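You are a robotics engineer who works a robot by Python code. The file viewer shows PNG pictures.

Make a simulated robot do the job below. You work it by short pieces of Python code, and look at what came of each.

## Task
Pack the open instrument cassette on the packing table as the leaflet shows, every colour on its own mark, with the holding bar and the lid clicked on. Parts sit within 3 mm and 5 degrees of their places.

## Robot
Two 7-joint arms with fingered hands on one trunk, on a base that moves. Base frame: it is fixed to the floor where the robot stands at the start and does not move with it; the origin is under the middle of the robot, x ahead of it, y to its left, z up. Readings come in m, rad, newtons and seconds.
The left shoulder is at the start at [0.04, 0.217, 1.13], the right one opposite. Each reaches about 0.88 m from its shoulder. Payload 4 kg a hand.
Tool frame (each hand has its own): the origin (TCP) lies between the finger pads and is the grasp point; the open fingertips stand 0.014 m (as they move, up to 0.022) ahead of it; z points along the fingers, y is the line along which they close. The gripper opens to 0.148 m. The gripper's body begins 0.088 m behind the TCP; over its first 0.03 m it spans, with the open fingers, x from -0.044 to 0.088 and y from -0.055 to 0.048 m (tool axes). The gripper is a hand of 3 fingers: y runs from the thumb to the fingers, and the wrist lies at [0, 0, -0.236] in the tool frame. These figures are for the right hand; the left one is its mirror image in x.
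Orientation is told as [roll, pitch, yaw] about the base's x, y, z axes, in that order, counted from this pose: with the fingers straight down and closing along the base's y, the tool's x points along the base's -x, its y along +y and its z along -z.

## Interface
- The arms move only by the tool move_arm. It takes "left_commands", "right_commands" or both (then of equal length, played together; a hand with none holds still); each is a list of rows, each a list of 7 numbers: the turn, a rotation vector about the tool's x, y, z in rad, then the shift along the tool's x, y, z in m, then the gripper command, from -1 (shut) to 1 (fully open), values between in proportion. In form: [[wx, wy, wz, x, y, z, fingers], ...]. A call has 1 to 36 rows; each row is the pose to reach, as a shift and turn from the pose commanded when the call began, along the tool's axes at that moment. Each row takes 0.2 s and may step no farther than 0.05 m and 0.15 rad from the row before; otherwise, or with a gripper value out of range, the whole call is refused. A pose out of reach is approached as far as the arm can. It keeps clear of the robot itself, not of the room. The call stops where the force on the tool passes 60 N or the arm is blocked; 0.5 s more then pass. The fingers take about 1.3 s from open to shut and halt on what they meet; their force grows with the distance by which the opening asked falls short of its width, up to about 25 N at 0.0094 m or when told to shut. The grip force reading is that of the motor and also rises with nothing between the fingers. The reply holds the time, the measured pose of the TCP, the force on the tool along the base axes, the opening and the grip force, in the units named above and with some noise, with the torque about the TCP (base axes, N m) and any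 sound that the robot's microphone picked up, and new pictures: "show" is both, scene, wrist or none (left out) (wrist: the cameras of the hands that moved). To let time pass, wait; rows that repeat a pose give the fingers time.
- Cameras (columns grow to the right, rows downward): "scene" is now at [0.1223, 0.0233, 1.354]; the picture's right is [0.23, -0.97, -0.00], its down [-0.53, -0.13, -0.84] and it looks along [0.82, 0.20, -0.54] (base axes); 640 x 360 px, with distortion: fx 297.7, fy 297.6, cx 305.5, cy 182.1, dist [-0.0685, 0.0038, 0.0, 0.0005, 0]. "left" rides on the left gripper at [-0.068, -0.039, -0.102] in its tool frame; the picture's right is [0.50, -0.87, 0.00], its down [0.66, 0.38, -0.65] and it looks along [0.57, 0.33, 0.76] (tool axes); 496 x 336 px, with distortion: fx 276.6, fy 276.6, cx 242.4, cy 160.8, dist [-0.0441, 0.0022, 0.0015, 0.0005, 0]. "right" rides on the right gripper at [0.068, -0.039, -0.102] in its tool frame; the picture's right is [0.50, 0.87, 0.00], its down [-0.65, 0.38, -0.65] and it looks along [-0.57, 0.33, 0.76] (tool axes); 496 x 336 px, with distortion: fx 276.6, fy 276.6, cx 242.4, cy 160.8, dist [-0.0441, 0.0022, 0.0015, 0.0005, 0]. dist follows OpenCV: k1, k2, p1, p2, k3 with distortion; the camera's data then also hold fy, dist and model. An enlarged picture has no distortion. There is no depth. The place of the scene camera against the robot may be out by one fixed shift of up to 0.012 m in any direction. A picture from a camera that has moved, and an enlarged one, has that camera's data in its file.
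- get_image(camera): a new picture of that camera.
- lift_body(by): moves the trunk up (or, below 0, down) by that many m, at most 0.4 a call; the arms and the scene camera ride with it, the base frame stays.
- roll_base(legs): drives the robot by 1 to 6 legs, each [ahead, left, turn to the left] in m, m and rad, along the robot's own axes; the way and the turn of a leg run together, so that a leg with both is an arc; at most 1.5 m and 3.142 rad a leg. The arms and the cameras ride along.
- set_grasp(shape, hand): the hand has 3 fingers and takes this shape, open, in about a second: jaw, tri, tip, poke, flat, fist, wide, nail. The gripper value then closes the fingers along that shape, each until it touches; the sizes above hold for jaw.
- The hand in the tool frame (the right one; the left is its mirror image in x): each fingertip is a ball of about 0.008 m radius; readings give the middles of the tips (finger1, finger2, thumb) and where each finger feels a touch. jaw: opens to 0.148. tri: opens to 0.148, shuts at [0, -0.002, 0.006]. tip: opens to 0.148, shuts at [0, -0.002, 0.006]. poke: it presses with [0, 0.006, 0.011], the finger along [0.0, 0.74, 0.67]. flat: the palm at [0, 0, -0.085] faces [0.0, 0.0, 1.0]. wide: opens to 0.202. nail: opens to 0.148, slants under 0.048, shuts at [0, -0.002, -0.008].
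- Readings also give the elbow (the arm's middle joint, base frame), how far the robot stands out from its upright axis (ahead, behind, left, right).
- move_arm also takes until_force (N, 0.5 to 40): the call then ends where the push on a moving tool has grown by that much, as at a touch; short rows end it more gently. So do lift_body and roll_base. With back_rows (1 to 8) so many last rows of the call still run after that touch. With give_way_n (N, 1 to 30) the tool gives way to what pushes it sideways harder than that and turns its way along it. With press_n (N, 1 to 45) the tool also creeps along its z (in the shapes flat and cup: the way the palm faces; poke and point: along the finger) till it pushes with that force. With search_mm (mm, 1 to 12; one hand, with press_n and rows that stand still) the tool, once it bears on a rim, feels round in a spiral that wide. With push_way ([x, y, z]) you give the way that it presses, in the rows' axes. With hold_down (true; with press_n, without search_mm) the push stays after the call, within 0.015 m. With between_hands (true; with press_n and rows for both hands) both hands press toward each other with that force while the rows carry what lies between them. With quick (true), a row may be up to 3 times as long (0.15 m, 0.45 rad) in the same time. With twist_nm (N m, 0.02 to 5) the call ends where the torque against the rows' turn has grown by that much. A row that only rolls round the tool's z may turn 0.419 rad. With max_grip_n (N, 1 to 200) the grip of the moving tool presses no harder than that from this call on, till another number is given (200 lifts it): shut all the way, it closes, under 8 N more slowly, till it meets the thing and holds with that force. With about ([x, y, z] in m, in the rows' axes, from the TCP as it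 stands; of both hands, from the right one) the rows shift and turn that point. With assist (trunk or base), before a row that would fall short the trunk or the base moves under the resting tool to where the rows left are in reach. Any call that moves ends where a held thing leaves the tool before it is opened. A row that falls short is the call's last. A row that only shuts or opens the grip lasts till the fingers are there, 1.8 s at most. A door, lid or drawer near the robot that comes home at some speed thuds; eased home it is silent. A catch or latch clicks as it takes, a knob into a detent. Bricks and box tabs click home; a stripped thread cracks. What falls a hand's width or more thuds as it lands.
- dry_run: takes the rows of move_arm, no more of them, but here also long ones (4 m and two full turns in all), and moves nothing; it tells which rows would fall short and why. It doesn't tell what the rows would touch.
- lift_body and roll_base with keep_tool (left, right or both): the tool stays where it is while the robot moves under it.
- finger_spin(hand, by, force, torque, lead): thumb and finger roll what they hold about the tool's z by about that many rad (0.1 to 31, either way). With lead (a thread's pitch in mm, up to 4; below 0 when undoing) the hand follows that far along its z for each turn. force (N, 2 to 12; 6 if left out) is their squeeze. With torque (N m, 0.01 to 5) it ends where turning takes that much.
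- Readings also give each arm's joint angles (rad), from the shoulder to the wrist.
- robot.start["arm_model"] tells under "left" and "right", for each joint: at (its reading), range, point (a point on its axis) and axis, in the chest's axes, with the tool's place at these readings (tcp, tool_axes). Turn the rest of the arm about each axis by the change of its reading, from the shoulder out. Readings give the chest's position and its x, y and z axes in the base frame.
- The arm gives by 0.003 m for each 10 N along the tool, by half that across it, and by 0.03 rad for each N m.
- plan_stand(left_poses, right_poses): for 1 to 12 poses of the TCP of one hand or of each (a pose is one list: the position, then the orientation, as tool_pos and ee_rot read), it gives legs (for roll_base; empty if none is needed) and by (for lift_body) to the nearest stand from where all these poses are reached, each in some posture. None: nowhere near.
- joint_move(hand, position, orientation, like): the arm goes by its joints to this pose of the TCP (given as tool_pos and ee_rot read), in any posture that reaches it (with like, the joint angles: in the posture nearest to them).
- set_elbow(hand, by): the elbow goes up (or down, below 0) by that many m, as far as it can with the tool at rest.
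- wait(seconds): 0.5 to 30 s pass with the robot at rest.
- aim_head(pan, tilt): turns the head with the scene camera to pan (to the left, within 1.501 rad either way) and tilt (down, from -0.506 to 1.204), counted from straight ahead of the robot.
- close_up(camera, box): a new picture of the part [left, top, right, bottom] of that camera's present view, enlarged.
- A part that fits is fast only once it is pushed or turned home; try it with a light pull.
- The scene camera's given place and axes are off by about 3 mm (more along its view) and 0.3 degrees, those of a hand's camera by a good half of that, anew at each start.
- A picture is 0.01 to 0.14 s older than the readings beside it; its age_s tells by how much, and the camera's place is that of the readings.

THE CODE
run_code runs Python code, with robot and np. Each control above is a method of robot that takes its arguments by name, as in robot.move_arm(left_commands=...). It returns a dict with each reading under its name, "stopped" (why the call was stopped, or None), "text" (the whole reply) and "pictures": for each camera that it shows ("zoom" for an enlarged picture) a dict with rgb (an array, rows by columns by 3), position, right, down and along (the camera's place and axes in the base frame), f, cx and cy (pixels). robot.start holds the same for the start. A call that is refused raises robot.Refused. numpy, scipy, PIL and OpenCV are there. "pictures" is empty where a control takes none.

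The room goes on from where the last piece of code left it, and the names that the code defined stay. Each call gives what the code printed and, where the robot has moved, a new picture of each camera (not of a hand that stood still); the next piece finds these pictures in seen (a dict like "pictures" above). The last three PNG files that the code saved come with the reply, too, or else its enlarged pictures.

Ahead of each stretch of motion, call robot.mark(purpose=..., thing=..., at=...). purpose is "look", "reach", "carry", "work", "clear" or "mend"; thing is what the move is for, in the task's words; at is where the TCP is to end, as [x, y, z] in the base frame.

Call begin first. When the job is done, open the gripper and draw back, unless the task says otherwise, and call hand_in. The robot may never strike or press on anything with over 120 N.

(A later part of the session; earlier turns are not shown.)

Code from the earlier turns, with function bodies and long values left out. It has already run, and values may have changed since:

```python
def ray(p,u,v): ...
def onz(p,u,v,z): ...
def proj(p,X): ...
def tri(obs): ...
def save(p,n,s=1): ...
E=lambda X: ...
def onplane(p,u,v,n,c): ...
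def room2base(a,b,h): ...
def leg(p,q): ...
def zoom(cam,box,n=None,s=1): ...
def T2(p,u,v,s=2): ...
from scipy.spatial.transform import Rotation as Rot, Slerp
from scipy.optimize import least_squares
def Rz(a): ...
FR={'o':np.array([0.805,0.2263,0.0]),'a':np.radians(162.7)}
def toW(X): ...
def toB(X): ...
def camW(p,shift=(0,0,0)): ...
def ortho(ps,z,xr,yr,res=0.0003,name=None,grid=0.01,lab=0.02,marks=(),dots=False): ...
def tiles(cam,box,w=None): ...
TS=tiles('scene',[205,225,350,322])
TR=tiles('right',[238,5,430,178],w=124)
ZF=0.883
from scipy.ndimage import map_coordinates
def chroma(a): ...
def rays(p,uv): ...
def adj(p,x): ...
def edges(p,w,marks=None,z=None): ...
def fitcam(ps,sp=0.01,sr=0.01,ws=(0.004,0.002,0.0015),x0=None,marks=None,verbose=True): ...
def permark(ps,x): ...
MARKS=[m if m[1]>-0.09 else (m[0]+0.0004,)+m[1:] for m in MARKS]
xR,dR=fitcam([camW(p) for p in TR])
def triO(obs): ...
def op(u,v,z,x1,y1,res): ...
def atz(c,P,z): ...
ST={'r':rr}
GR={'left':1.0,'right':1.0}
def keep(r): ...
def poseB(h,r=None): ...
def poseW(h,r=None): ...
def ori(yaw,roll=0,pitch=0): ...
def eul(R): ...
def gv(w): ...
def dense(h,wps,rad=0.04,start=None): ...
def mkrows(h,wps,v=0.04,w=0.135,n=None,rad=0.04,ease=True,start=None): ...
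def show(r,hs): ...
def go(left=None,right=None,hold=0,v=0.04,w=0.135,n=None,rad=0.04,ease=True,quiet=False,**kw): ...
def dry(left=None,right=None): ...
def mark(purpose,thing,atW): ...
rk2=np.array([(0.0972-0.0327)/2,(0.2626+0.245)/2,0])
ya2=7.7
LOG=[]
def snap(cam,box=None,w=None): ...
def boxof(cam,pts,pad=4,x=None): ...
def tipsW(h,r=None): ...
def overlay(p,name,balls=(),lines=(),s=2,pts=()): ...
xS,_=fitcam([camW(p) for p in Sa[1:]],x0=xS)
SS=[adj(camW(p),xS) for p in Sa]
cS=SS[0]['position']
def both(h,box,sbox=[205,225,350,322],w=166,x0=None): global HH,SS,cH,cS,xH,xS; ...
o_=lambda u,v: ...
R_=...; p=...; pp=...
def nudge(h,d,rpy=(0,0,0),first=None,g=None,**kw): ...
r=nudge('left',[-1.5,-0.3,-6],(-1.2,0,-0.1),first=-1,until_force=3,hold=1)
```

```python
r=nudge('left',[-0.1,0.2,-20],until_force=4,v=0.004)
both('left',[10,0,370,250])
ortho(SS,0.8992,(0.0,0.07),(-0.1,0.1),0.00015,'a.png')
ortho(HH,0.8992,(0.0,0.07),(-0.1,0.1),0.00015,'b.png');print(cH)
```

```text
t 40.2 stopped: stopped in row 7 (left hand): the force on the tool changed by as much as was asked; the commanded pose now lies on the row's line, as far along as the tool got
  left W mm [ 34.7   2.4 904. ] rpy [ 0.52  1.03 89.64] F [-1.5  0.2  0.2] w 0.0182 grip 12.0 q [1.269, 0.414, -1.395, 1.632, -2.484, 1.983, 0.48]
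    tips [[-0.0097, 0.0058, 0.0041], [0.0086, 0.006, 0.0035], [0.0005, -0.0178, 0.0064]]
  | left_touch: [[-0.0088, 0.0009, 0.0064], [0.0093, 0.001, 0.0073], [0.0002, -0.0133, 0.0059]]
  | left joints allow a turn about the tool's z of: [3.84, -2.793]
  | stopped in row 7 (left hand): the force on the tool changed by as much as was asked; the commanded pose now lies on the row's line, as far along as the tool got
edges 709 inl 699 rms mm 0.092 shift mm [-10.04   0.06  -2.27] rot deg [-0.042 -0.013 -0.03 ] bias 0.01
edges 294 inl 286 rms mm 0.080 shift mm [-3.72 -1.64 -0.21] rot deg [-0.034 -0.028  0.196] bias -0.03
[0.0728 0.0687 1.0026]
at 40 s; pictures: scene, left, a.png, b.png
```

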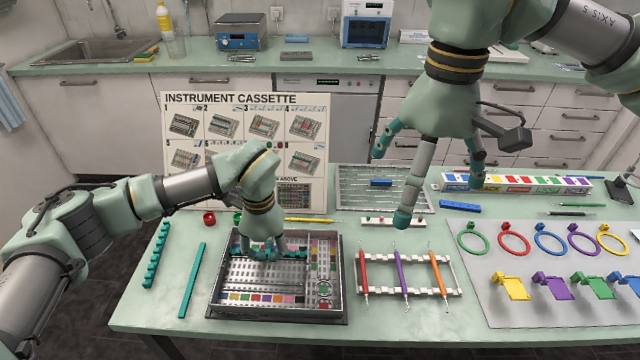

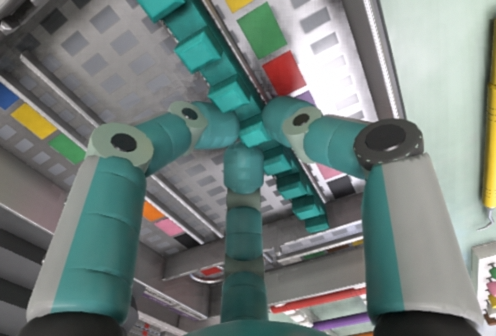

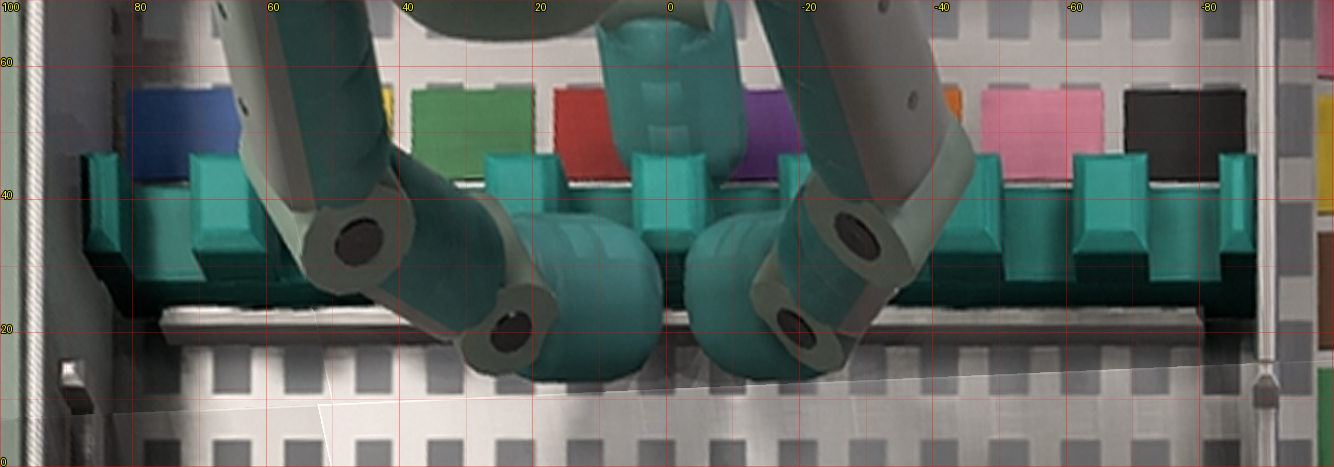

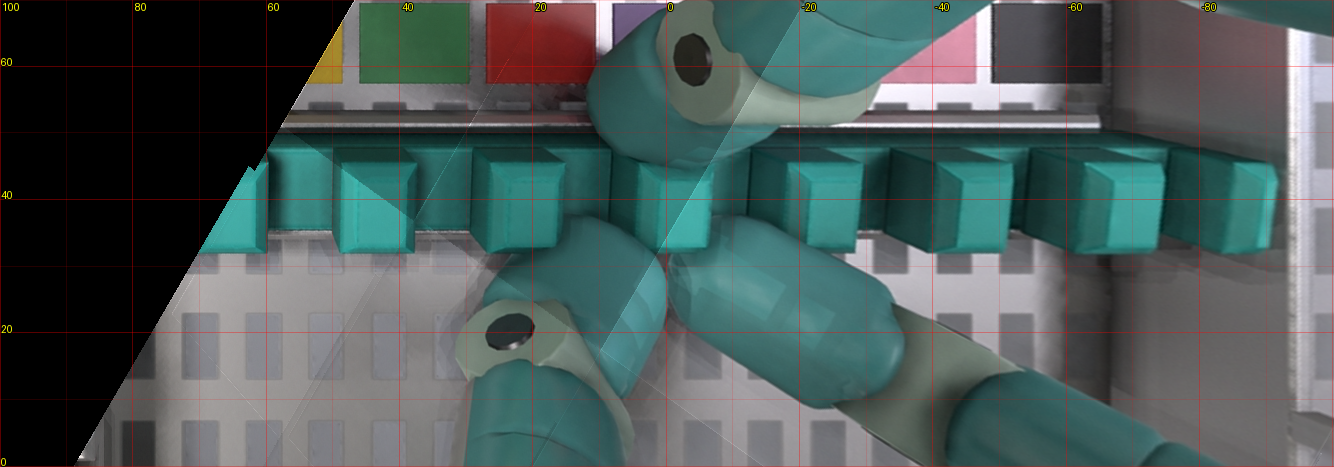

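```python
def go(left=None,right=None,hold=0,v=0.04,w=0.135,n=None,rad=0.04,ease=True,quiet=False,pre=None,post=None,**kw):
    W_={k:x for k,x in(('left',left),('right',right)) if x is not None}
    g0=dict(GR)
    if pre:
        for h,g in pre.items(): GR[h]=g
    N=max(len(mkrows(h,x,v,w,n,rad,ease)) for h,x in W_.items())
    rows={h:mkrows(h,x,v,w,N,rad,ease) for h,x in W_.items()}
    for h in rows:
        if pre: rows[h]=[[0,0,0,0,0,0,GR[h]]]+rows[h]
        rows[h]+= [rows[h][-1]]*hold
        if post: rows[h]+=[rows[h][-1][:6]+[post.get(h,rows[h][-1][6])]]
    try: r=keep(robot.move_arm(**{h+'_commands':x for h,x in rows.items()},**kw))
    except Exception:
        GR.update(g0);raise
    for h in rows: GR[h]=rows[h][-1][6]
    if not quiet: show(r,W_)
    return r
def grip(h,g,**kw):
    r=keep(robot.move_arm(**{h+'_commands':[[0,0,0,0,0,0,g]]},**kw));GR[h]=g;show(r,[h]);return r
OFF={'left':np.array([0.0015,0.002,0.0]),'right':np.zeros(3)}
p0,R0_=poseW('left')
mark('clear','first rack',p0+[0,0,0.06])
r=grip('left',gv(0.04))
R=ori(ya2);pg=rk2+R@np.array([0,0.0045,0])+[0,0,0.8995]+OFF['left']
mark('reach','second rack',pg)
r=go(left=[(p0+[0,0,0.065],ori(86)),(pg+[0,0,0.075],R,gv(0.042)),(pg+[0,0,0.025],R)],rad=0.035)
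Ld=snap('left',[130,0,360,220],w=166)
ortho([camW(p,-OFF['left']) for p in Ld],0.896,(-0.06,0.1),(0.19,0.31),0.0002,'a.png',marks=[rk2[:2]])
Sa=snap('scene',[205,225,350,322]);xS,_=fitcam([camW(p) for p in Sa[1:]],x0=xS)
ortho([adj(camW(p),xS) for p in Sa],0.8992,(-0.1,0.1),(-0.16,0.1),0.0002,'b.png')
```

```text
t 41.6 stopped: None
  left W mm [ 35.2   2.1 903.6] rpy [ 0.4   1.03 89.64] F [-1.4 -0.3 -1. ] w 0.0406 grip 0.0 q [1.269, 0.414, -1.395, 1.632, -2.484, 1.981, 0.48]
    tips [[-0.0247, 0.014, 0.0054], [0.0255, 0.0145, 0.0059], [0.0003, -0.0278, 0.0075]]
  | left_mean force: [0.06, -0.7, 0.5]
  | right_mean force: [0.11, 0.01, -0.19]
  | left joints allow a turn about the tool's z of: [3.84, -2.793]
t 45.6 stopped: None
  left W mm [ 32.6 261.8 923.6] rpy [-0.06  0.06  7.7 ] F [-0.6  0.2  0.3] w 0.0419 grip 0.0 q [1.494, 0.941, -1.672, 1.618, -2.138, 1.688, -1.309]
    tips [[-0.0255, 0.0138, 0.0055], [0.0249, 0.0139, 0.0057], [0.0001, -0.0295, 0.0052]]
  | left joints allow a turn about the tool's z of: [1.745, -4.712]
edges 797 inl 794 rms mm 0.085 shift mm [-10.18   0.25  -2.33] rot deg [-0.062 -0.025 -0.034] bias 0.01
at 46 s; pictures: scene, left, a.png, b.png
```

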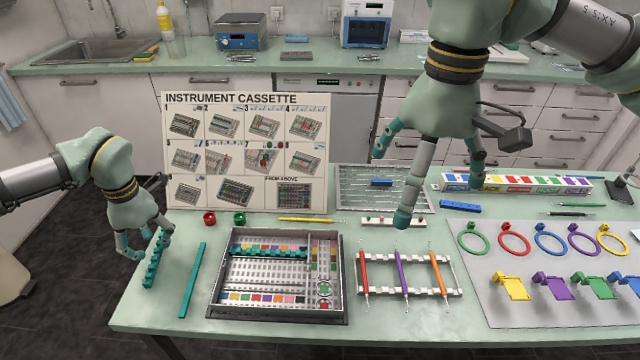

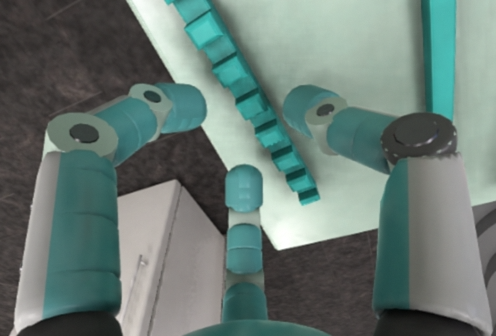

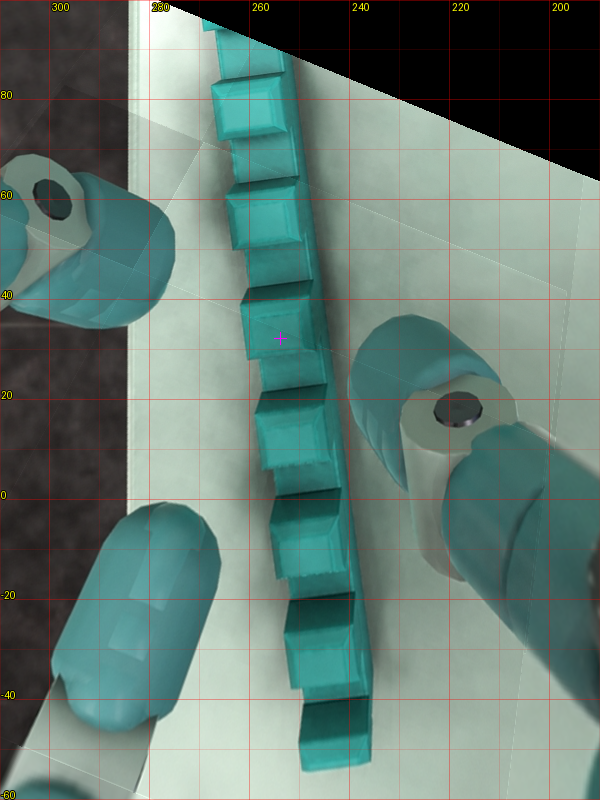

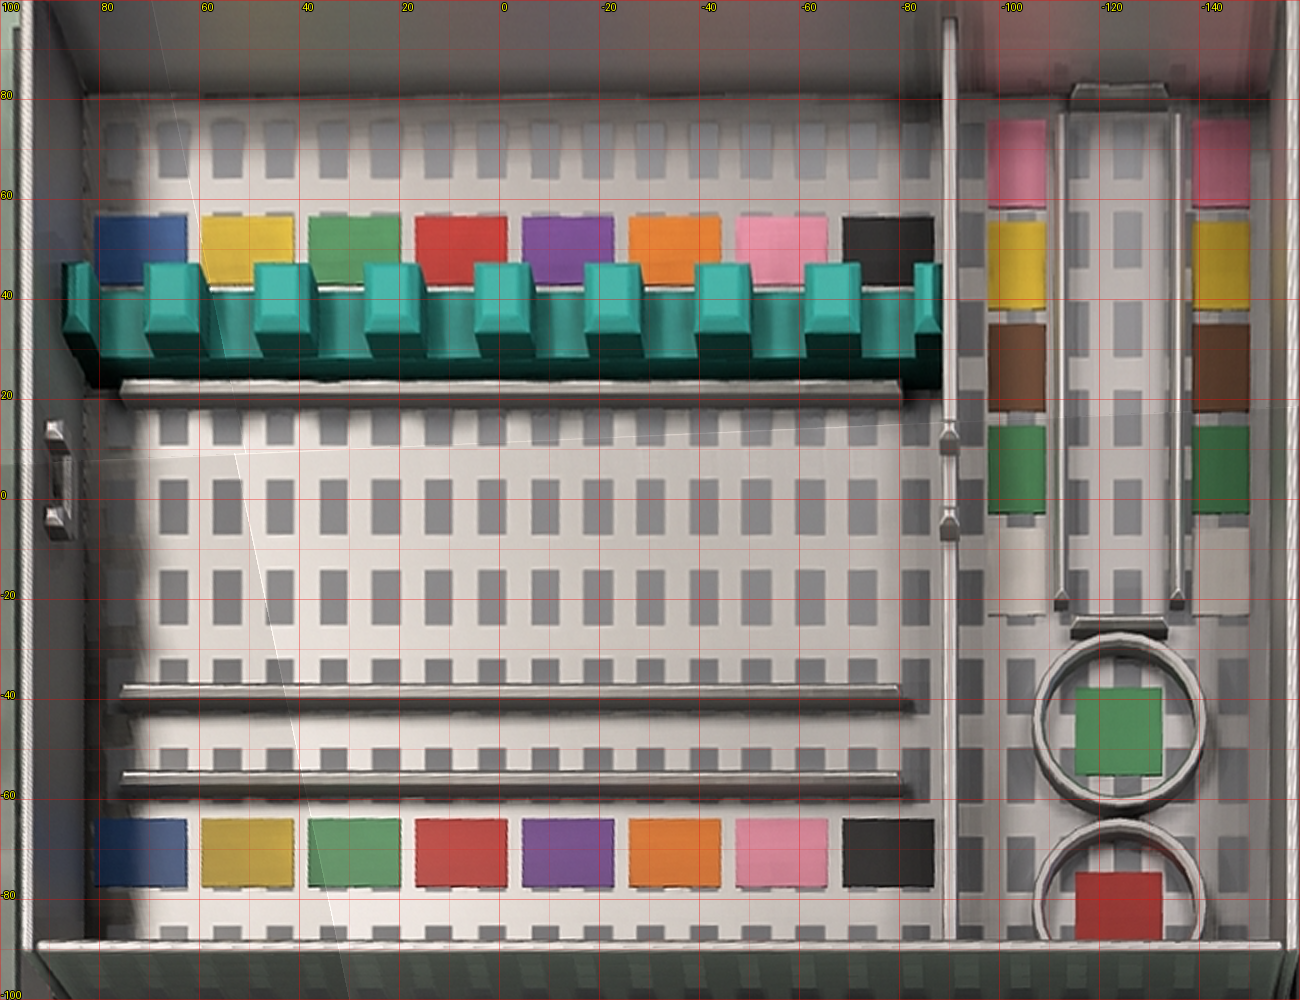

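```python
r=go(left=[(pg+[0,0.0005,0],R)],v=0.012)
r=grip('left',-1,max_grip_n=14)
p0,R0_=poseW('left')
mark('carry','second rack',[-0.044,0.002,0.904])
R=ori(90)
if 0.012<r['left_width']<0.03:
    r=go(left=[(p0+[0,0,0.06],ori(12)),([-0.044,0.002,0.965],R),([-0.044,0.002,0.939],R)],rad=0.035,hold=1)
    both('left',[10,0,420,250])
    ortho(SS,0.934,(-0.07,0.0),(-0.1,0.1),0.00015,'a.png')
    ortho(HH,0.934,(-0.07,0.0),(-0.1,0.1),0.00015,'b.png');print(cH)
```

```text
t 46.8 stopped: None
  left W mm [ 34.3 259.7 901.8] rpy [-0.06  0.06  7.58] F [-0.6 -0.7  0.1] w 0.0419 grip 0.2 q [1.445, 0.925, -1.67, 1.593, -2.145, 1.639, -1.293]
    tips [[-0.0255, 0.0138, 0.0055], [0.0249, 0.0139, 0.0057], [0.0001, -0.0295, 0.0052]]
  | left joints allow a turn about the tool's z of: [1.745, -4.712]
t 48.4 stopped: None
  left W mm [ 33.4 260.8 901.2] rpy [-0.06  0.06  7.7 ] F [0.  0.6 2.2] w 0.0123 grip 2.2 q [1.447, 0.925, -1.67, 1.593, -2.145, 1.639, -1.295]
    tips [[-0.011, 0.0066, 0.0076], [0.008, 0.0063, 0.0069], [0.0003, -0.0215, 0.007]]
  | left_mean force: [-0.22, 0.17, 0.3]
  | left_touch: [[-0.0091, 0.0, 0.0086], [0.0057, 0.0001, 0.0083], [0.0004, -0.0137, 0.007]]
  | right_mean force: [0.21, 0.24, -0.08]
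  | left joints allow a turn about the tool's z of: [1.745, -4.712]
t 52.5 stopped: None
  left W mm [-43.8  -1.1 934.6] rpy [-0.11 -0.17 89.87] F [-0.  -0.3 -0.1] w 0.0115 grip 14.1 q [1.286, 0.476, -1.407, 1.991, -2.519, 2.103, 0.712]
    tips [[-0.0072, 0.0041, 0.0049], [0.0063, 0.0047, 0.0056], [-0.0007, -0.0198, 0.0054]]
  | left_touch: [[-0.0044, 0.0, 0.0051], [0.005, -0.0002, 0.0075], [0.0001, -0.0146, 0.0062]]
  | left joints allow a turn about the tool's z of: [4.014, -2.618]
edges 657 inl 657 rms mm 0.094 shift mm [-9.94  0.14 -2.3 ] rot deg [-0.052 -0.009 -0.026] bias 0.01
edges 107 inl 97 rms mm 0.092 shift mm [ 1.47 -3.67 -1.61] rot deg [-0.066  0.755 -0.761] bias -0.03
[-0.002   0.0624  1.0357]
at 53 s; pictures: scene, left, a.png, b.png
```

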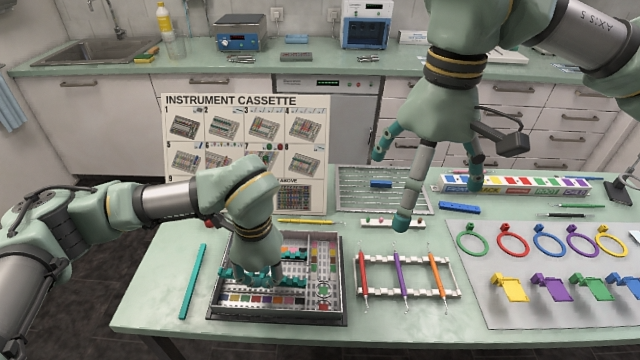

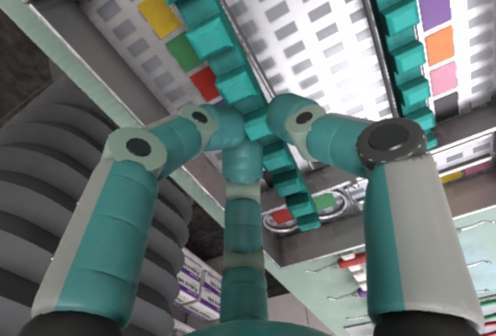

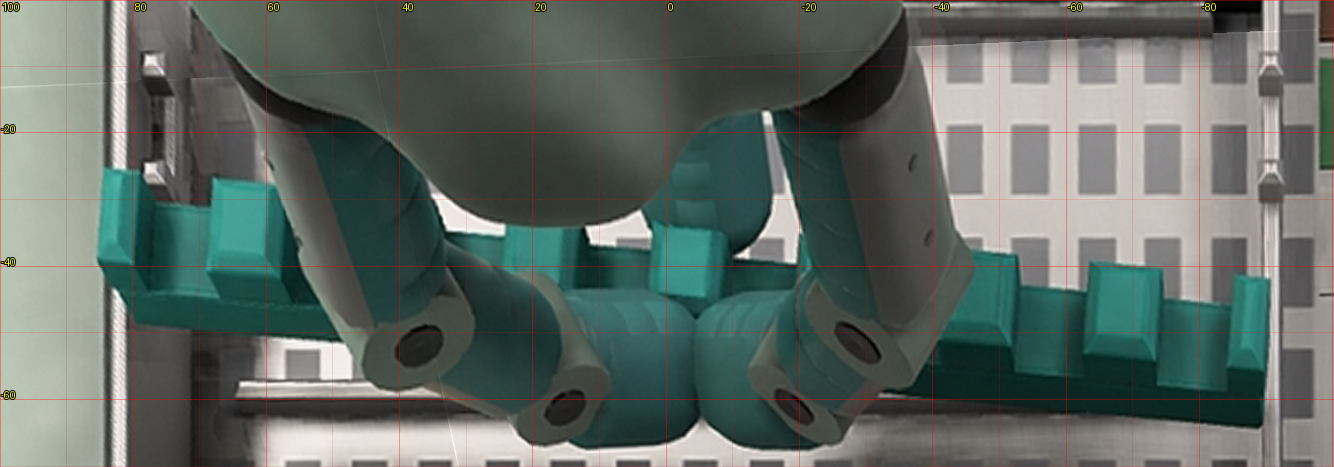

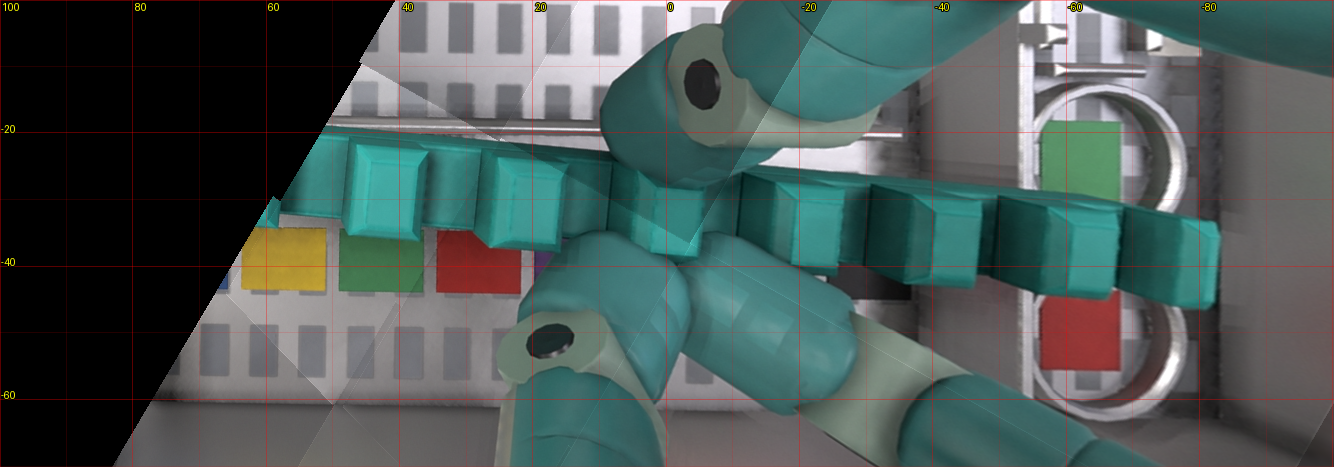

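```python
def slot_edges(p,w,slots,z=None):
    z=ZF-0.0002 if z is None else z
    out=[];h_,w_=p['rgb'].shape[:2];img=p['rgb'].astype(float);s=np.linspace(-w,w,31)
    Ps=[];meta=[]
    for mx,my,hx,hy in slots:
        for ax,sg in((0,1),(0,-1),(1,1),(1,-1)):
            for t in ((0,) if ax==0 else (-.4,.4)):
                P=np.zeros((31,3));P[:,2]=z
                if ax==0:P[:,0]=mx+sg*(hx+s);P[:,1]=my+t*hy;e=mx+sg*hx
                else:P[:,1]=my+sg*(hy+s);P[:,0]=mx+t*hx;e=my+sg*hy
                Ps.append(P);meta.append((ax,e,sg))
    Ps=np.array(Ps);uv=proj(p,Ps.reshape(-1,3)).reshape(len(Ps),31,2)
    ok=(uv.min((1,2))>1)&(uv[...,0].max(1)<w_-2)&(uv[...,1].max(1)<h_-2)&((Ps[:,0]-p['position'])@p['along']>0.02)
    for i in np.where(ok)[0]:
        a=np.stack([map_coordinates(img[...,k],[uv[i,:,1],uv[i,:,0]],order=1) for k in range(3)],1)
        ch,y=chroma(a);y=y[:,0]
        if (np.linalg.norm(ch,axis=1)/(y+5)).max()>0.16: continue
        a0,a1=y[:3].mean(),y[-3:].mean()
        if a1<a0*1.18+4 or a1>a0*2.4: continue
        m=(a0+a1)/2;k=np.argmax(y>m)
        if k<3 or k>27 or (y[k:]<m).any() or y.min()<a0-0.3*(a1-a0) or y.max()>a1+0.3*(a1-a0): continue
        f=(m-y[k-1])/(y[k]-y[k-1]);out.append((uv[i,k-1]*(1-f)+uv[i,k]*f,)+meta[i])
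    return out
sx=[0.0828,0.0089,-0.0095,-0.0834];sy=0.0812-0.01093*np.arange(15)
for cams in ([adj(camW(p),xR) for p in TR],[adj(camW(p),np.r_[[-0.00941,0.00069,-0.00224],np.radians([-0.053,-0.01,-0.134])]) for p in TS]):
    o={}
    for p in cams:
        for uv,ax,e,sg in slot_edges(p,0.002,[(x,y,0.0056,0.0029) for x in sx for y in sy]):
            o.setdefault((ax,sg,round(e,5)),[]).append(onz(p,*uv,ZF-0.0002)[ax])
    for ax in(0,1):
        for sg in(1,-1): print(ax,sg,[(round(1e3*np.median(v),2),len(v)) for k,v in sorted(o.items()) if k[:2]==(ax,sg)])
```

```text
0 1 [(np.float64(-77.07), 26), (np.float64(-3.78), 37), (np.float64(14.88), 40), (np.float64(88.73), 4)]
0 -1 [(np.float64(-88.28), 22), (np.float64(-14.94), 37), (np.float64(3.71), 39), (np.float64(77.09), 27)]
1 1 [(np.float64(-69.01), 21), (np.float64(-57.93), 11), (np.float64(-47.01), 15), (np.float64(-36.33), 22), (np.float64(-25.22), 24), (np.float64(-14.28), 24), (np.float64(-3.57), 24), (np.float64(7.35), 23), (np.float64(18.45), 20), (np.float64(29.4), 19), (np.float64(40.09), 16), (np.float64(51.16), 15), (np.float64(62.13), 12), (np.float64(73.15), 8)]
1 -1 [(np.float64(-74.29), 22), (np.float64(-63.72), 9), (np.float64(-52.67), 12), (np.float64(-41.74), 21), (np.float64(-30.68), 23), (np.float64(-20.01), 24), (np.float64(-9.02), 24), (np.float64(2.03), 24), (np.float64(13.0), 21), (np.float64(23.69), 20), (np.float64(34.63), 17), (np.float64(45.65), 16), (np.float64(56.28), 14), (np.float64(67.33), 12), (np.float64(77.77), 10)]
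0 1 [(np.float64(-76.96), 24), (np.float64(-3.66), 52), (np.float64(15.02), 52)]
0 -1 [(np.float64(-15.08), 51), (np.float64(3.59), 52), (np.float64(76.93), 19)]
1 1 [(np.float64(-68.64), 16), (np.float64(-57.72), 16), (np.float64(-46.66), 16), (np.float64(-36.02), 16), (np.float64(-25.03), 16), (np.float64(-14.08), 16), (np.float64(-3.45), 16), (np.float64(7.61), 18), (np.float64(18.55), 18), (np.float64(29.53), 18), (np.float64(40.15), 18), (np.float64(51.21), 12), (np.float64(62.16), 10)]
1 -1 [(np.float64(-74.54), 5), (np.float64(-63.99), 16), (np.float64(-52.93), 16), (np.float64(-41.93), 16), (np.float64(-30.95), 16), (np.float64(-20.29), 16), (np.float64(-9.2), 16), (np.float64(1.73), 17), (np.float64(12.8), 18), (np.float64(23.47), 18), (np.float64(34.47), 18), (np.float64(45.51), 18), (np.float64(56.18), 10), (np.float64(67.24), 9), (np.float64(77.47), 10)]
at 53 s; pictures: none, as the robot has not moved
```

```python
SLOTS=[(x,-0.0716+0.01091*k,0.00565,0.00285) for x in(0.0827,0.0093,-0.0093,-0.0827) for k in range(14)]
def fitcam(ps,sp=0.002,sr=0.003,ws=(0.004,0.002,0.0015),x0=None,marks=None,verbose=True,slots=True):
    if isinstance(ps,dict): ps=[ps]
    x=np.zeros(7) if x0 is None else np.r_[x0[:6],0];xp=x.copy()
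    for w in ws:
        D=[];AX=[];EE=[];SG=[];O=[];Z=[]
        for p in ps:
            q=adj(p,x);ed=edges(q,w,marks);n1=len(ed)
            if slots and w<=0.0025: ed=ed+slot_edges(q,min(w,0.002),SLOTS)
            if not ed: continue
            D.append(rays(p,[e[0] for e in ed]));AX+=[e[1] for e in ed];EE+=[e[2] for e in ed];SG+=[e[3] for e in ed];O+=[p['position']]*len(ed);Z+=[ZF]*n1+[ZF-0.0002]*(len(ed)-n1)
        if len(AX)<8: print('too few edges');continue
        D=np.vstack(D);AX=np.array(AX);EE=np.array(EE);SG=np.array(SG);O=np.array(O);Z=np.array(Z)
        def res(x):
            d=Rot.from_rotvec(x[3:6]).apply(D);o=O+x[:3];P=o+d*((Z-o[:,2])/d[:,2])[:,None]
            return P[np.arange(len(P)),AX]-EE-SG*x[6]
        sc=max(w/8,0.00012)
        def f(x):
            r_=res(x)/sc; return np.r_[0.6*np.sign(r_)*np.sqrt(np.log1p(r_**2)),(x[:3]-xp[:3])/sp,(x[3:6]-xp[3:6])/sr,x[6]/0.0001]
        x=least_squares(f,x,x_scale=1e-3).x
    if len(AX)<8: return xp,None
    r_=res(x);ok=abs(r_)<0.0004
    if verbose: print('edges',len(r_),'inl',ok.sum(),'rms mm %.3f'%(1e3*r_[ok].std()),'shift mm',np.round(x[:3]*1e3,2),'rot deg',np.round(np.degrees(x[3:6]),3),'bias %.2f'%(x[6]*1e3))
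    return x,(D[ok],O[ok],AX[ok],EE[ok],SG[ok])
xL0=np.r_[-0.0037,-0.0025,-0.0005,np.radians([0,-0.04,0.19])]
Lc=LOG[-1][2];xH,_=fitcam([camW(p) for p in Lc[1:]],x0=xL0);HH=[adj(camW(p),xH) for p in Lc];cH=HH[0]['position'];print(cH)
ortho(SS,0.932,(-0.07,0.0),(-0.1,0.1),0.00015,'a.png')
ortho(HH,0.932,(-0.07,0.0),(-0.1,0.1),0.00015,'b.png')
ortho(HH,ZF,(-0.1,0.11),(-0.17,0.1),0.00025,'c.png',marks=[m[:2] for m in MARKS+SLOTS])
```

```text
edges 315 inl 303 rms mm 0.129 shift mm [-4.89 -2.64 -1.08] rot deg [-0.087  0.189  0.192] bias -0.01
[-0.0084  0.0634  1.0362]
at 53 s; pictures: a.png, b.png, c.png
```

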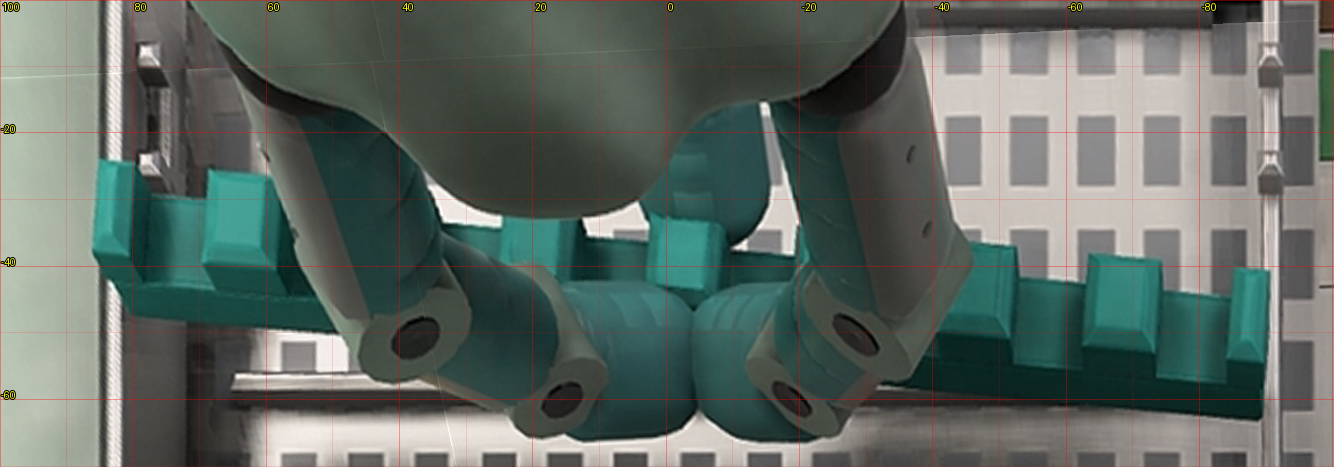

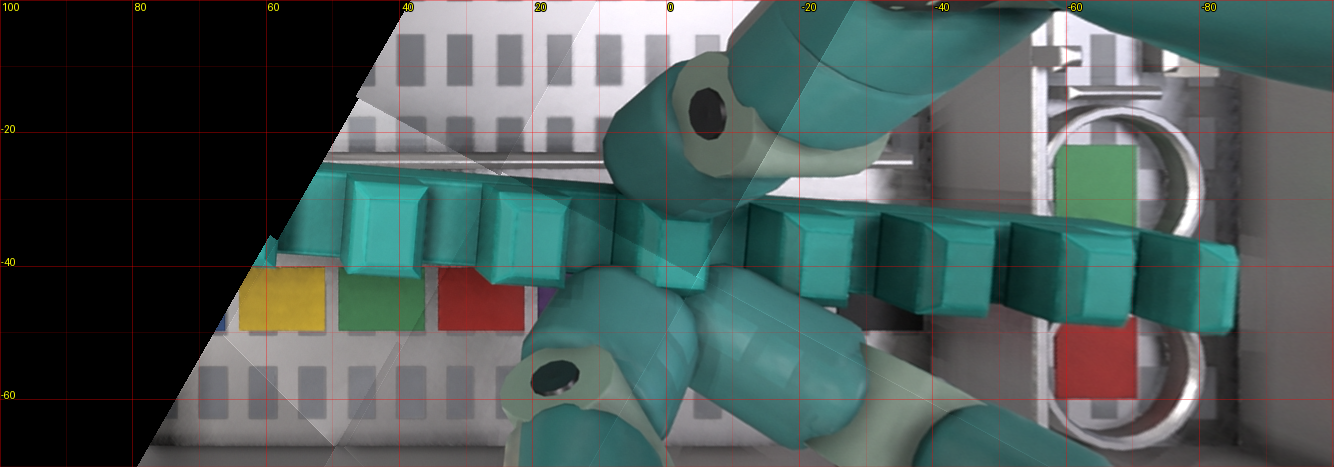

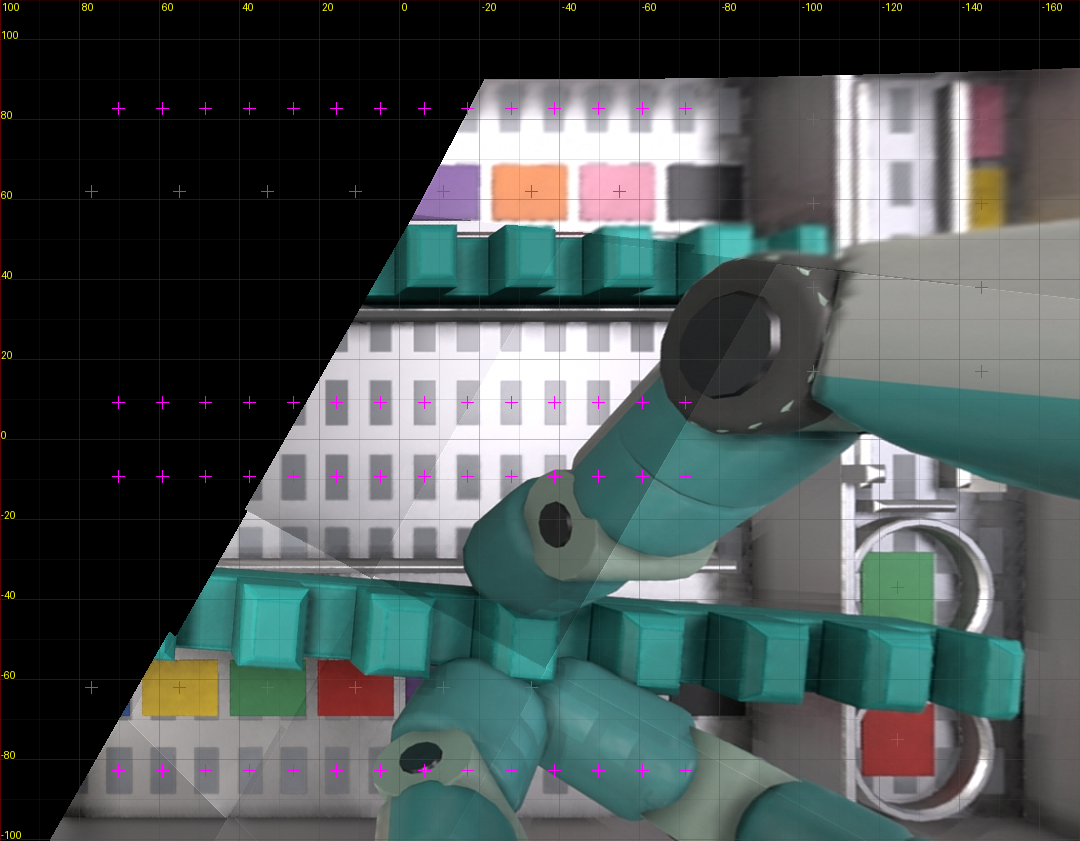

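```python
o_=lambda u,v:op(u,v,0.932,0.0,0.1,0.00015)
Q=[]
for n,a,b,s in [('-66 nl',(1083,338),(1061,322),-60.5),('-66 nr',(1156,345),(1128,326),-71.5),('end nl',(1229,357),(1197,333),-82.5),('end nr',(1262,361),(1231,334),-88),('-44 nr',(1011,338),(990,317),-49.5),('0 nr',(721,291),(706,291),-5.5),('66 nr',(276,269),(277,267),60.5)]:
    X,e=triO([(cS,o_(*a)),(cH,o_(*b))]);print(n,np.round(X*1e3,2),e);Q.append(np.r_[s,X*1e3])
Q=np.array(Q);print([np.polyfit(Q[:,0],Q[:,k],1) for k in(1,2,3)])
```

```text
-66 nl [-49.32 -62.3  929.44] 0.06
-66 nr [-50.11 -73.26 928.95] 0.09
end nl [-51.48 -84.35 928.49] 0.08
end nr [-51.8  -89.46 928.42] 0.32
-44 nr [-48.84 -51.55 929.06] 0.19
0 nr [-43.67  -7.47 930.84] 0.81
66 nr [-40.24  58.48 931.77] 0.12
[array([  0.0808, -44.4958]), array([ 0.9975, -1.9499]), array([  0.0233, 930.5554])]
at 53 s; pictures: none, as the robot has not moved
```

```python
def both(h,box,sbox=[205,225,350,322],w=166,x0=None):
    global xS,SS,HH,cS,cH,xH
    Sa=snap('scene',sbox);xS,_=fitcam([camW(p) for p in Sa[1:]],x0=xS)
    Lc=snap(h,box,w=w);xH,_=fitcam([camW(p) for p in Lc[1:]],x0=xH if x0 is None else x0);LOG.append((h,ST['r'],Lc,dict(FR),xH))
    SS=[adj(camW(p),xS) for p in Sa];HH=[adj(camW(p),xH) for p in Lc];cS=SS[0]['position'];cH=HH[0]['position']
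r=nudge('left',[-2.5,1.0,-1],(-1.33,0,4.62),hold=2,w=0.04)
both('left',[10,0,496,250])
ortho(SS,0.9295,(-0.07,0.0),(-0.1,0.1),0.00015,'a.png')
ortho(HH,0.9295,(-0.07,0.0),(-0.1,0.1),0.00015,'b.png');print(cH)
```

```text
t 53.9 stopped: None
  left W mm [-46.4   1.  936.6] rpy [-0.06  1.32 94.45] F [-0.1  0.5 -0.2] w 0.0123 grip 13.6 q [1.262, 0.496, -1.374, 2.005, -2.522, 2.105, 0.78]
    tips [[-0.0072, 0.0041, 0.0049], [0.0048, 0.0034, 0.006], [-0.0007, -0.0198, 0.0054]]
  | left_mean force: [0.07, 0.13, -0.18]
  | left_touch: [[-0.0055, 0.0001, 0.005], [0.0043, 0.0, 0.0082], [0.0007, -0.0153, 0.0057]]
  | right_mean force: [0.09, -0.02, 0.05]
  | left joints allow a turn about the tool's z of: [4.189, -2.443]
edges 854 inl 836 rms mm 0.115 shift mm [-10.22   0.02  -2.45] rot deg [-0.041 -0.035 -0.031] bias 0.03
edges 489 inl 463 rms mm 0.127 shift mm [-3.8  -2.77  0.07] rot deg [-0.071  0.056  0.26 ] bias -0.01
[-0.0156  0.0707  1.0357]
at 54 s; pictures: scene, left, a.png, b.png
```

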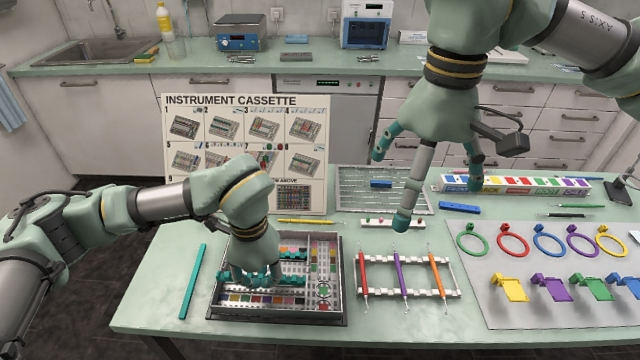

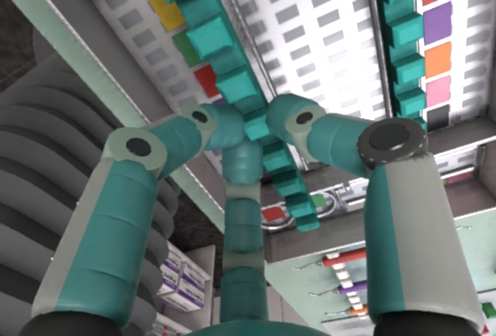

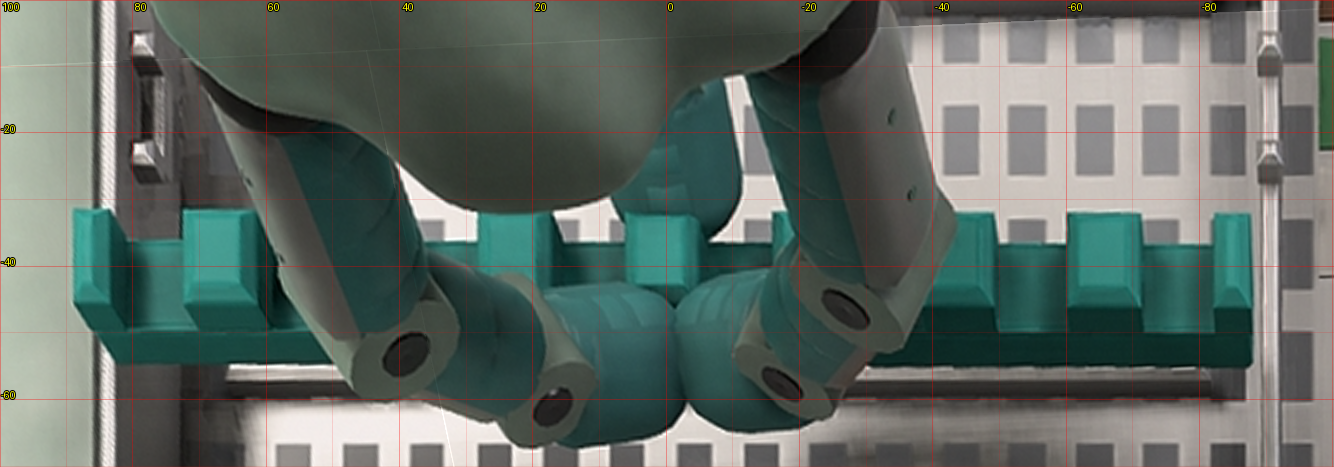

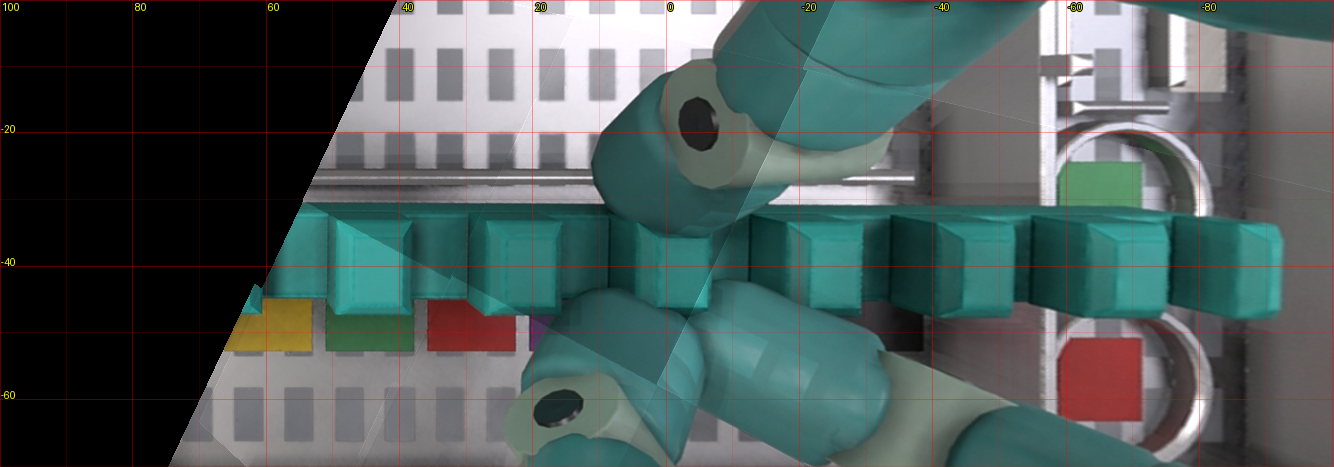

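```python
r=nudge('left',[0,-0.5,-15.5],first=-1,until_force=3,v=0.004)
both('left',[10,0,496,250])
ortho(SS,0.9153,(-0.07,0.0),(-0.1,0.1),0.00015,'a.png')
ortho(HH,0.9153,(-0.07,0.0),(-0.1,0.1),0.00015,'b.png');print(cH)
```

```text
t 55.7 stopped: None
  left W mm [-44.8  -0.7 920.8] rpy [-0.06  1.32 94.57] F [ 0.1 -0.3 -0.3] w 0.0122 grip 13.9 q [1.234, 0.494, -1.388, 1.991, -2.541, 2.077, 0.784]
    tips [[-0.0084, 0.004, 0.0045], [0.0048, 0.0034, 0.006], [-0.0007, -0.0198, 0.0054]]
  | left_touch: [[-0.0059, 0.0001, 0.0053], [0.004, -0.0002, 0.0081], [0.0, -0.0154, 0.0052]]
  | left joints allow a turn about the tool's z of: [4.189, -2.443]
edges 892 inl 871 rms mm 0.116 shift mm [-10.34  -0.16  -2.48] rot deg [-0.022 -0.044 -0.025] bias 0.05
edges 479 inl 434 rms mm 0.123 shift mm [-4.36 -2.86 -1.62] rot deg [-0.006  0.094  0.256] bias -0.01
[-0.0152  0.0701  1.0202]
at 56 s; pictures: scene, left, a.png, b.png
```

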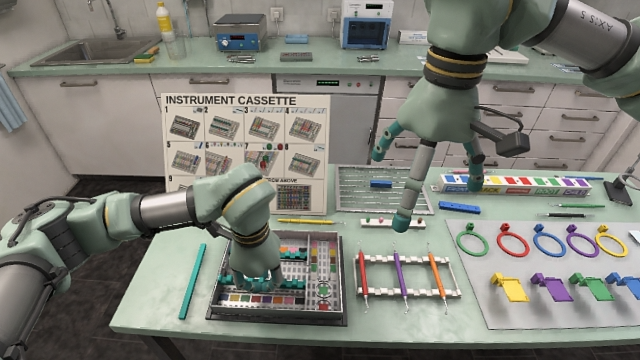

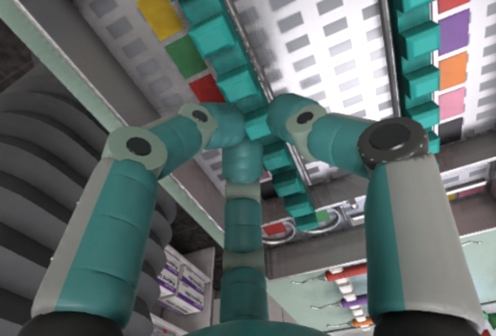

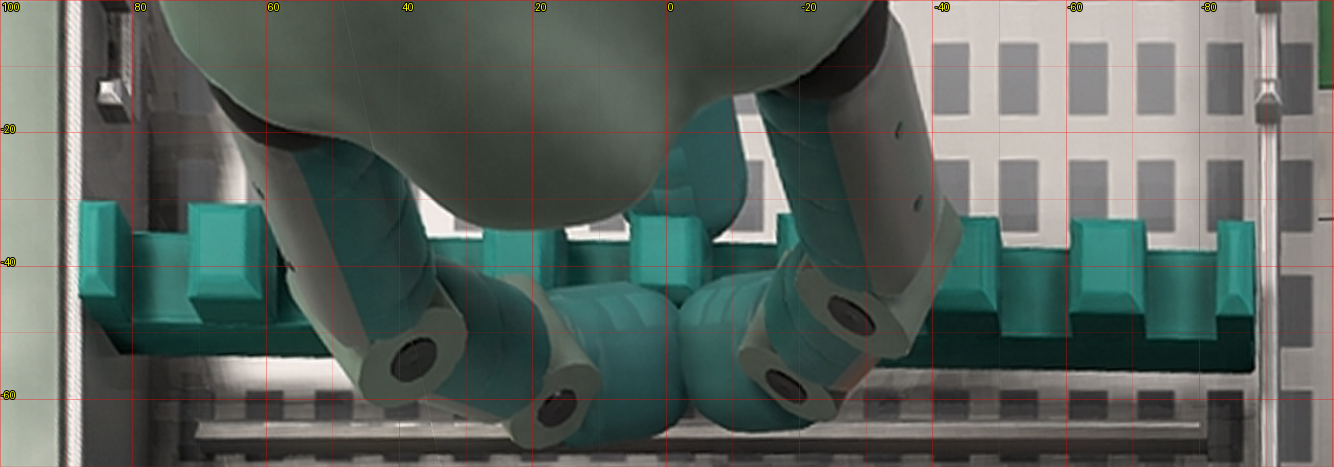

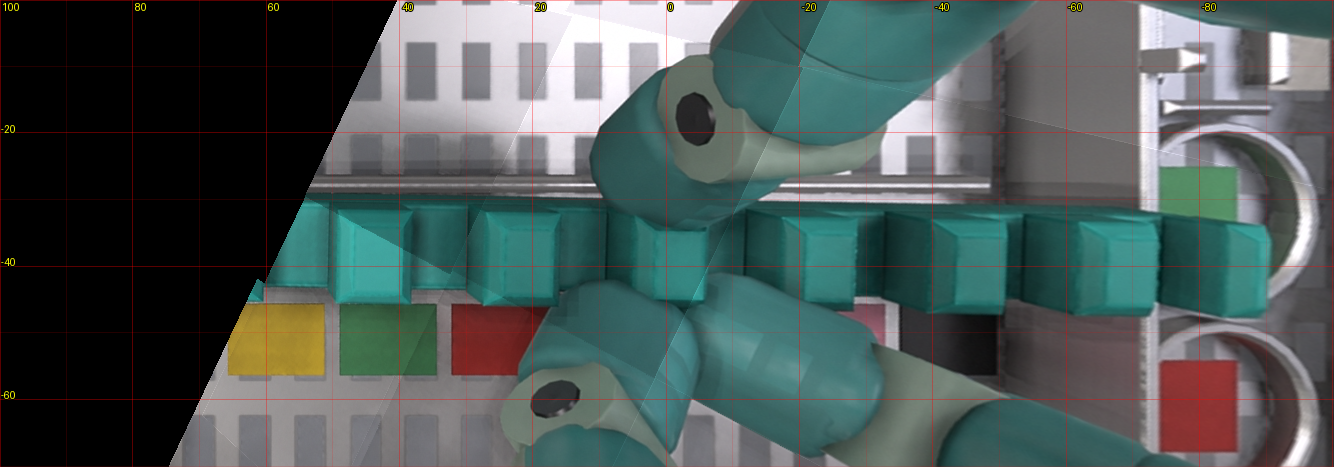

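```python
r=nudge('left',[-1.1,0.1,-19],(0,0,0.9),first=-6,until_force=4,v=0.004)
both('left',[10,0,496,250])
ortho(SS,0.8992,(-0.07,0.0),(-0.1,0.1),0.00015,'a.png')
ortho(HH,0.8992,(-0.07,0.0),(-0.1,0.1),0.00015,'b.png');print(cH)
```

```text
t 57.8 stopped: stopped in row 7 (left hand): the force on the tool changed by as much as was asked; the commanded pose now lies on the row's line, as far along as the tool got
  left W mm [-47.8   0.1 905.1] rpy [-0.34  1.26 95.66] F [-0.5  0.7  0.9] w 0.0121 grip 13.3 q [1.201, 0.494, -1.4, 1.984, -2.571, 2.051, 0.805]
    tips [[-0.0084, 0.004, 0.0045], [0.0048, 0.0034, 0.006], [-0.0007, -0.0198, 0.0054]]
  | left_touch: [[-0.006, -0.0003, 0.0049], [0.005, 0.0009, 0.0098], [0.0001, -0.0145, 0.0062]]
  | left joints allow a turn about the tool's z of: [4.363, -2.443]
  | stopped in row 7 (left hand): the force on the tool changed by as much as was asked; the commanded pose now lies on the row's line, as far along as the tool got
edges 818 inl 792 rms mm 0.117 shift mm [-10.39   0.11  -2.46] rot deg [-0.045 -0.047 -0.028] bias 0.05
edges 442 inl 421 rms mm 0.122 shift mm [-4.11 -2.88  0.05] rot deg [0.064 0.001 0.23 ] bias -0.00
[-0.0179  0.0706  1.0039]
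at 58 s; pictures: scene, left, a.png, b.png
```

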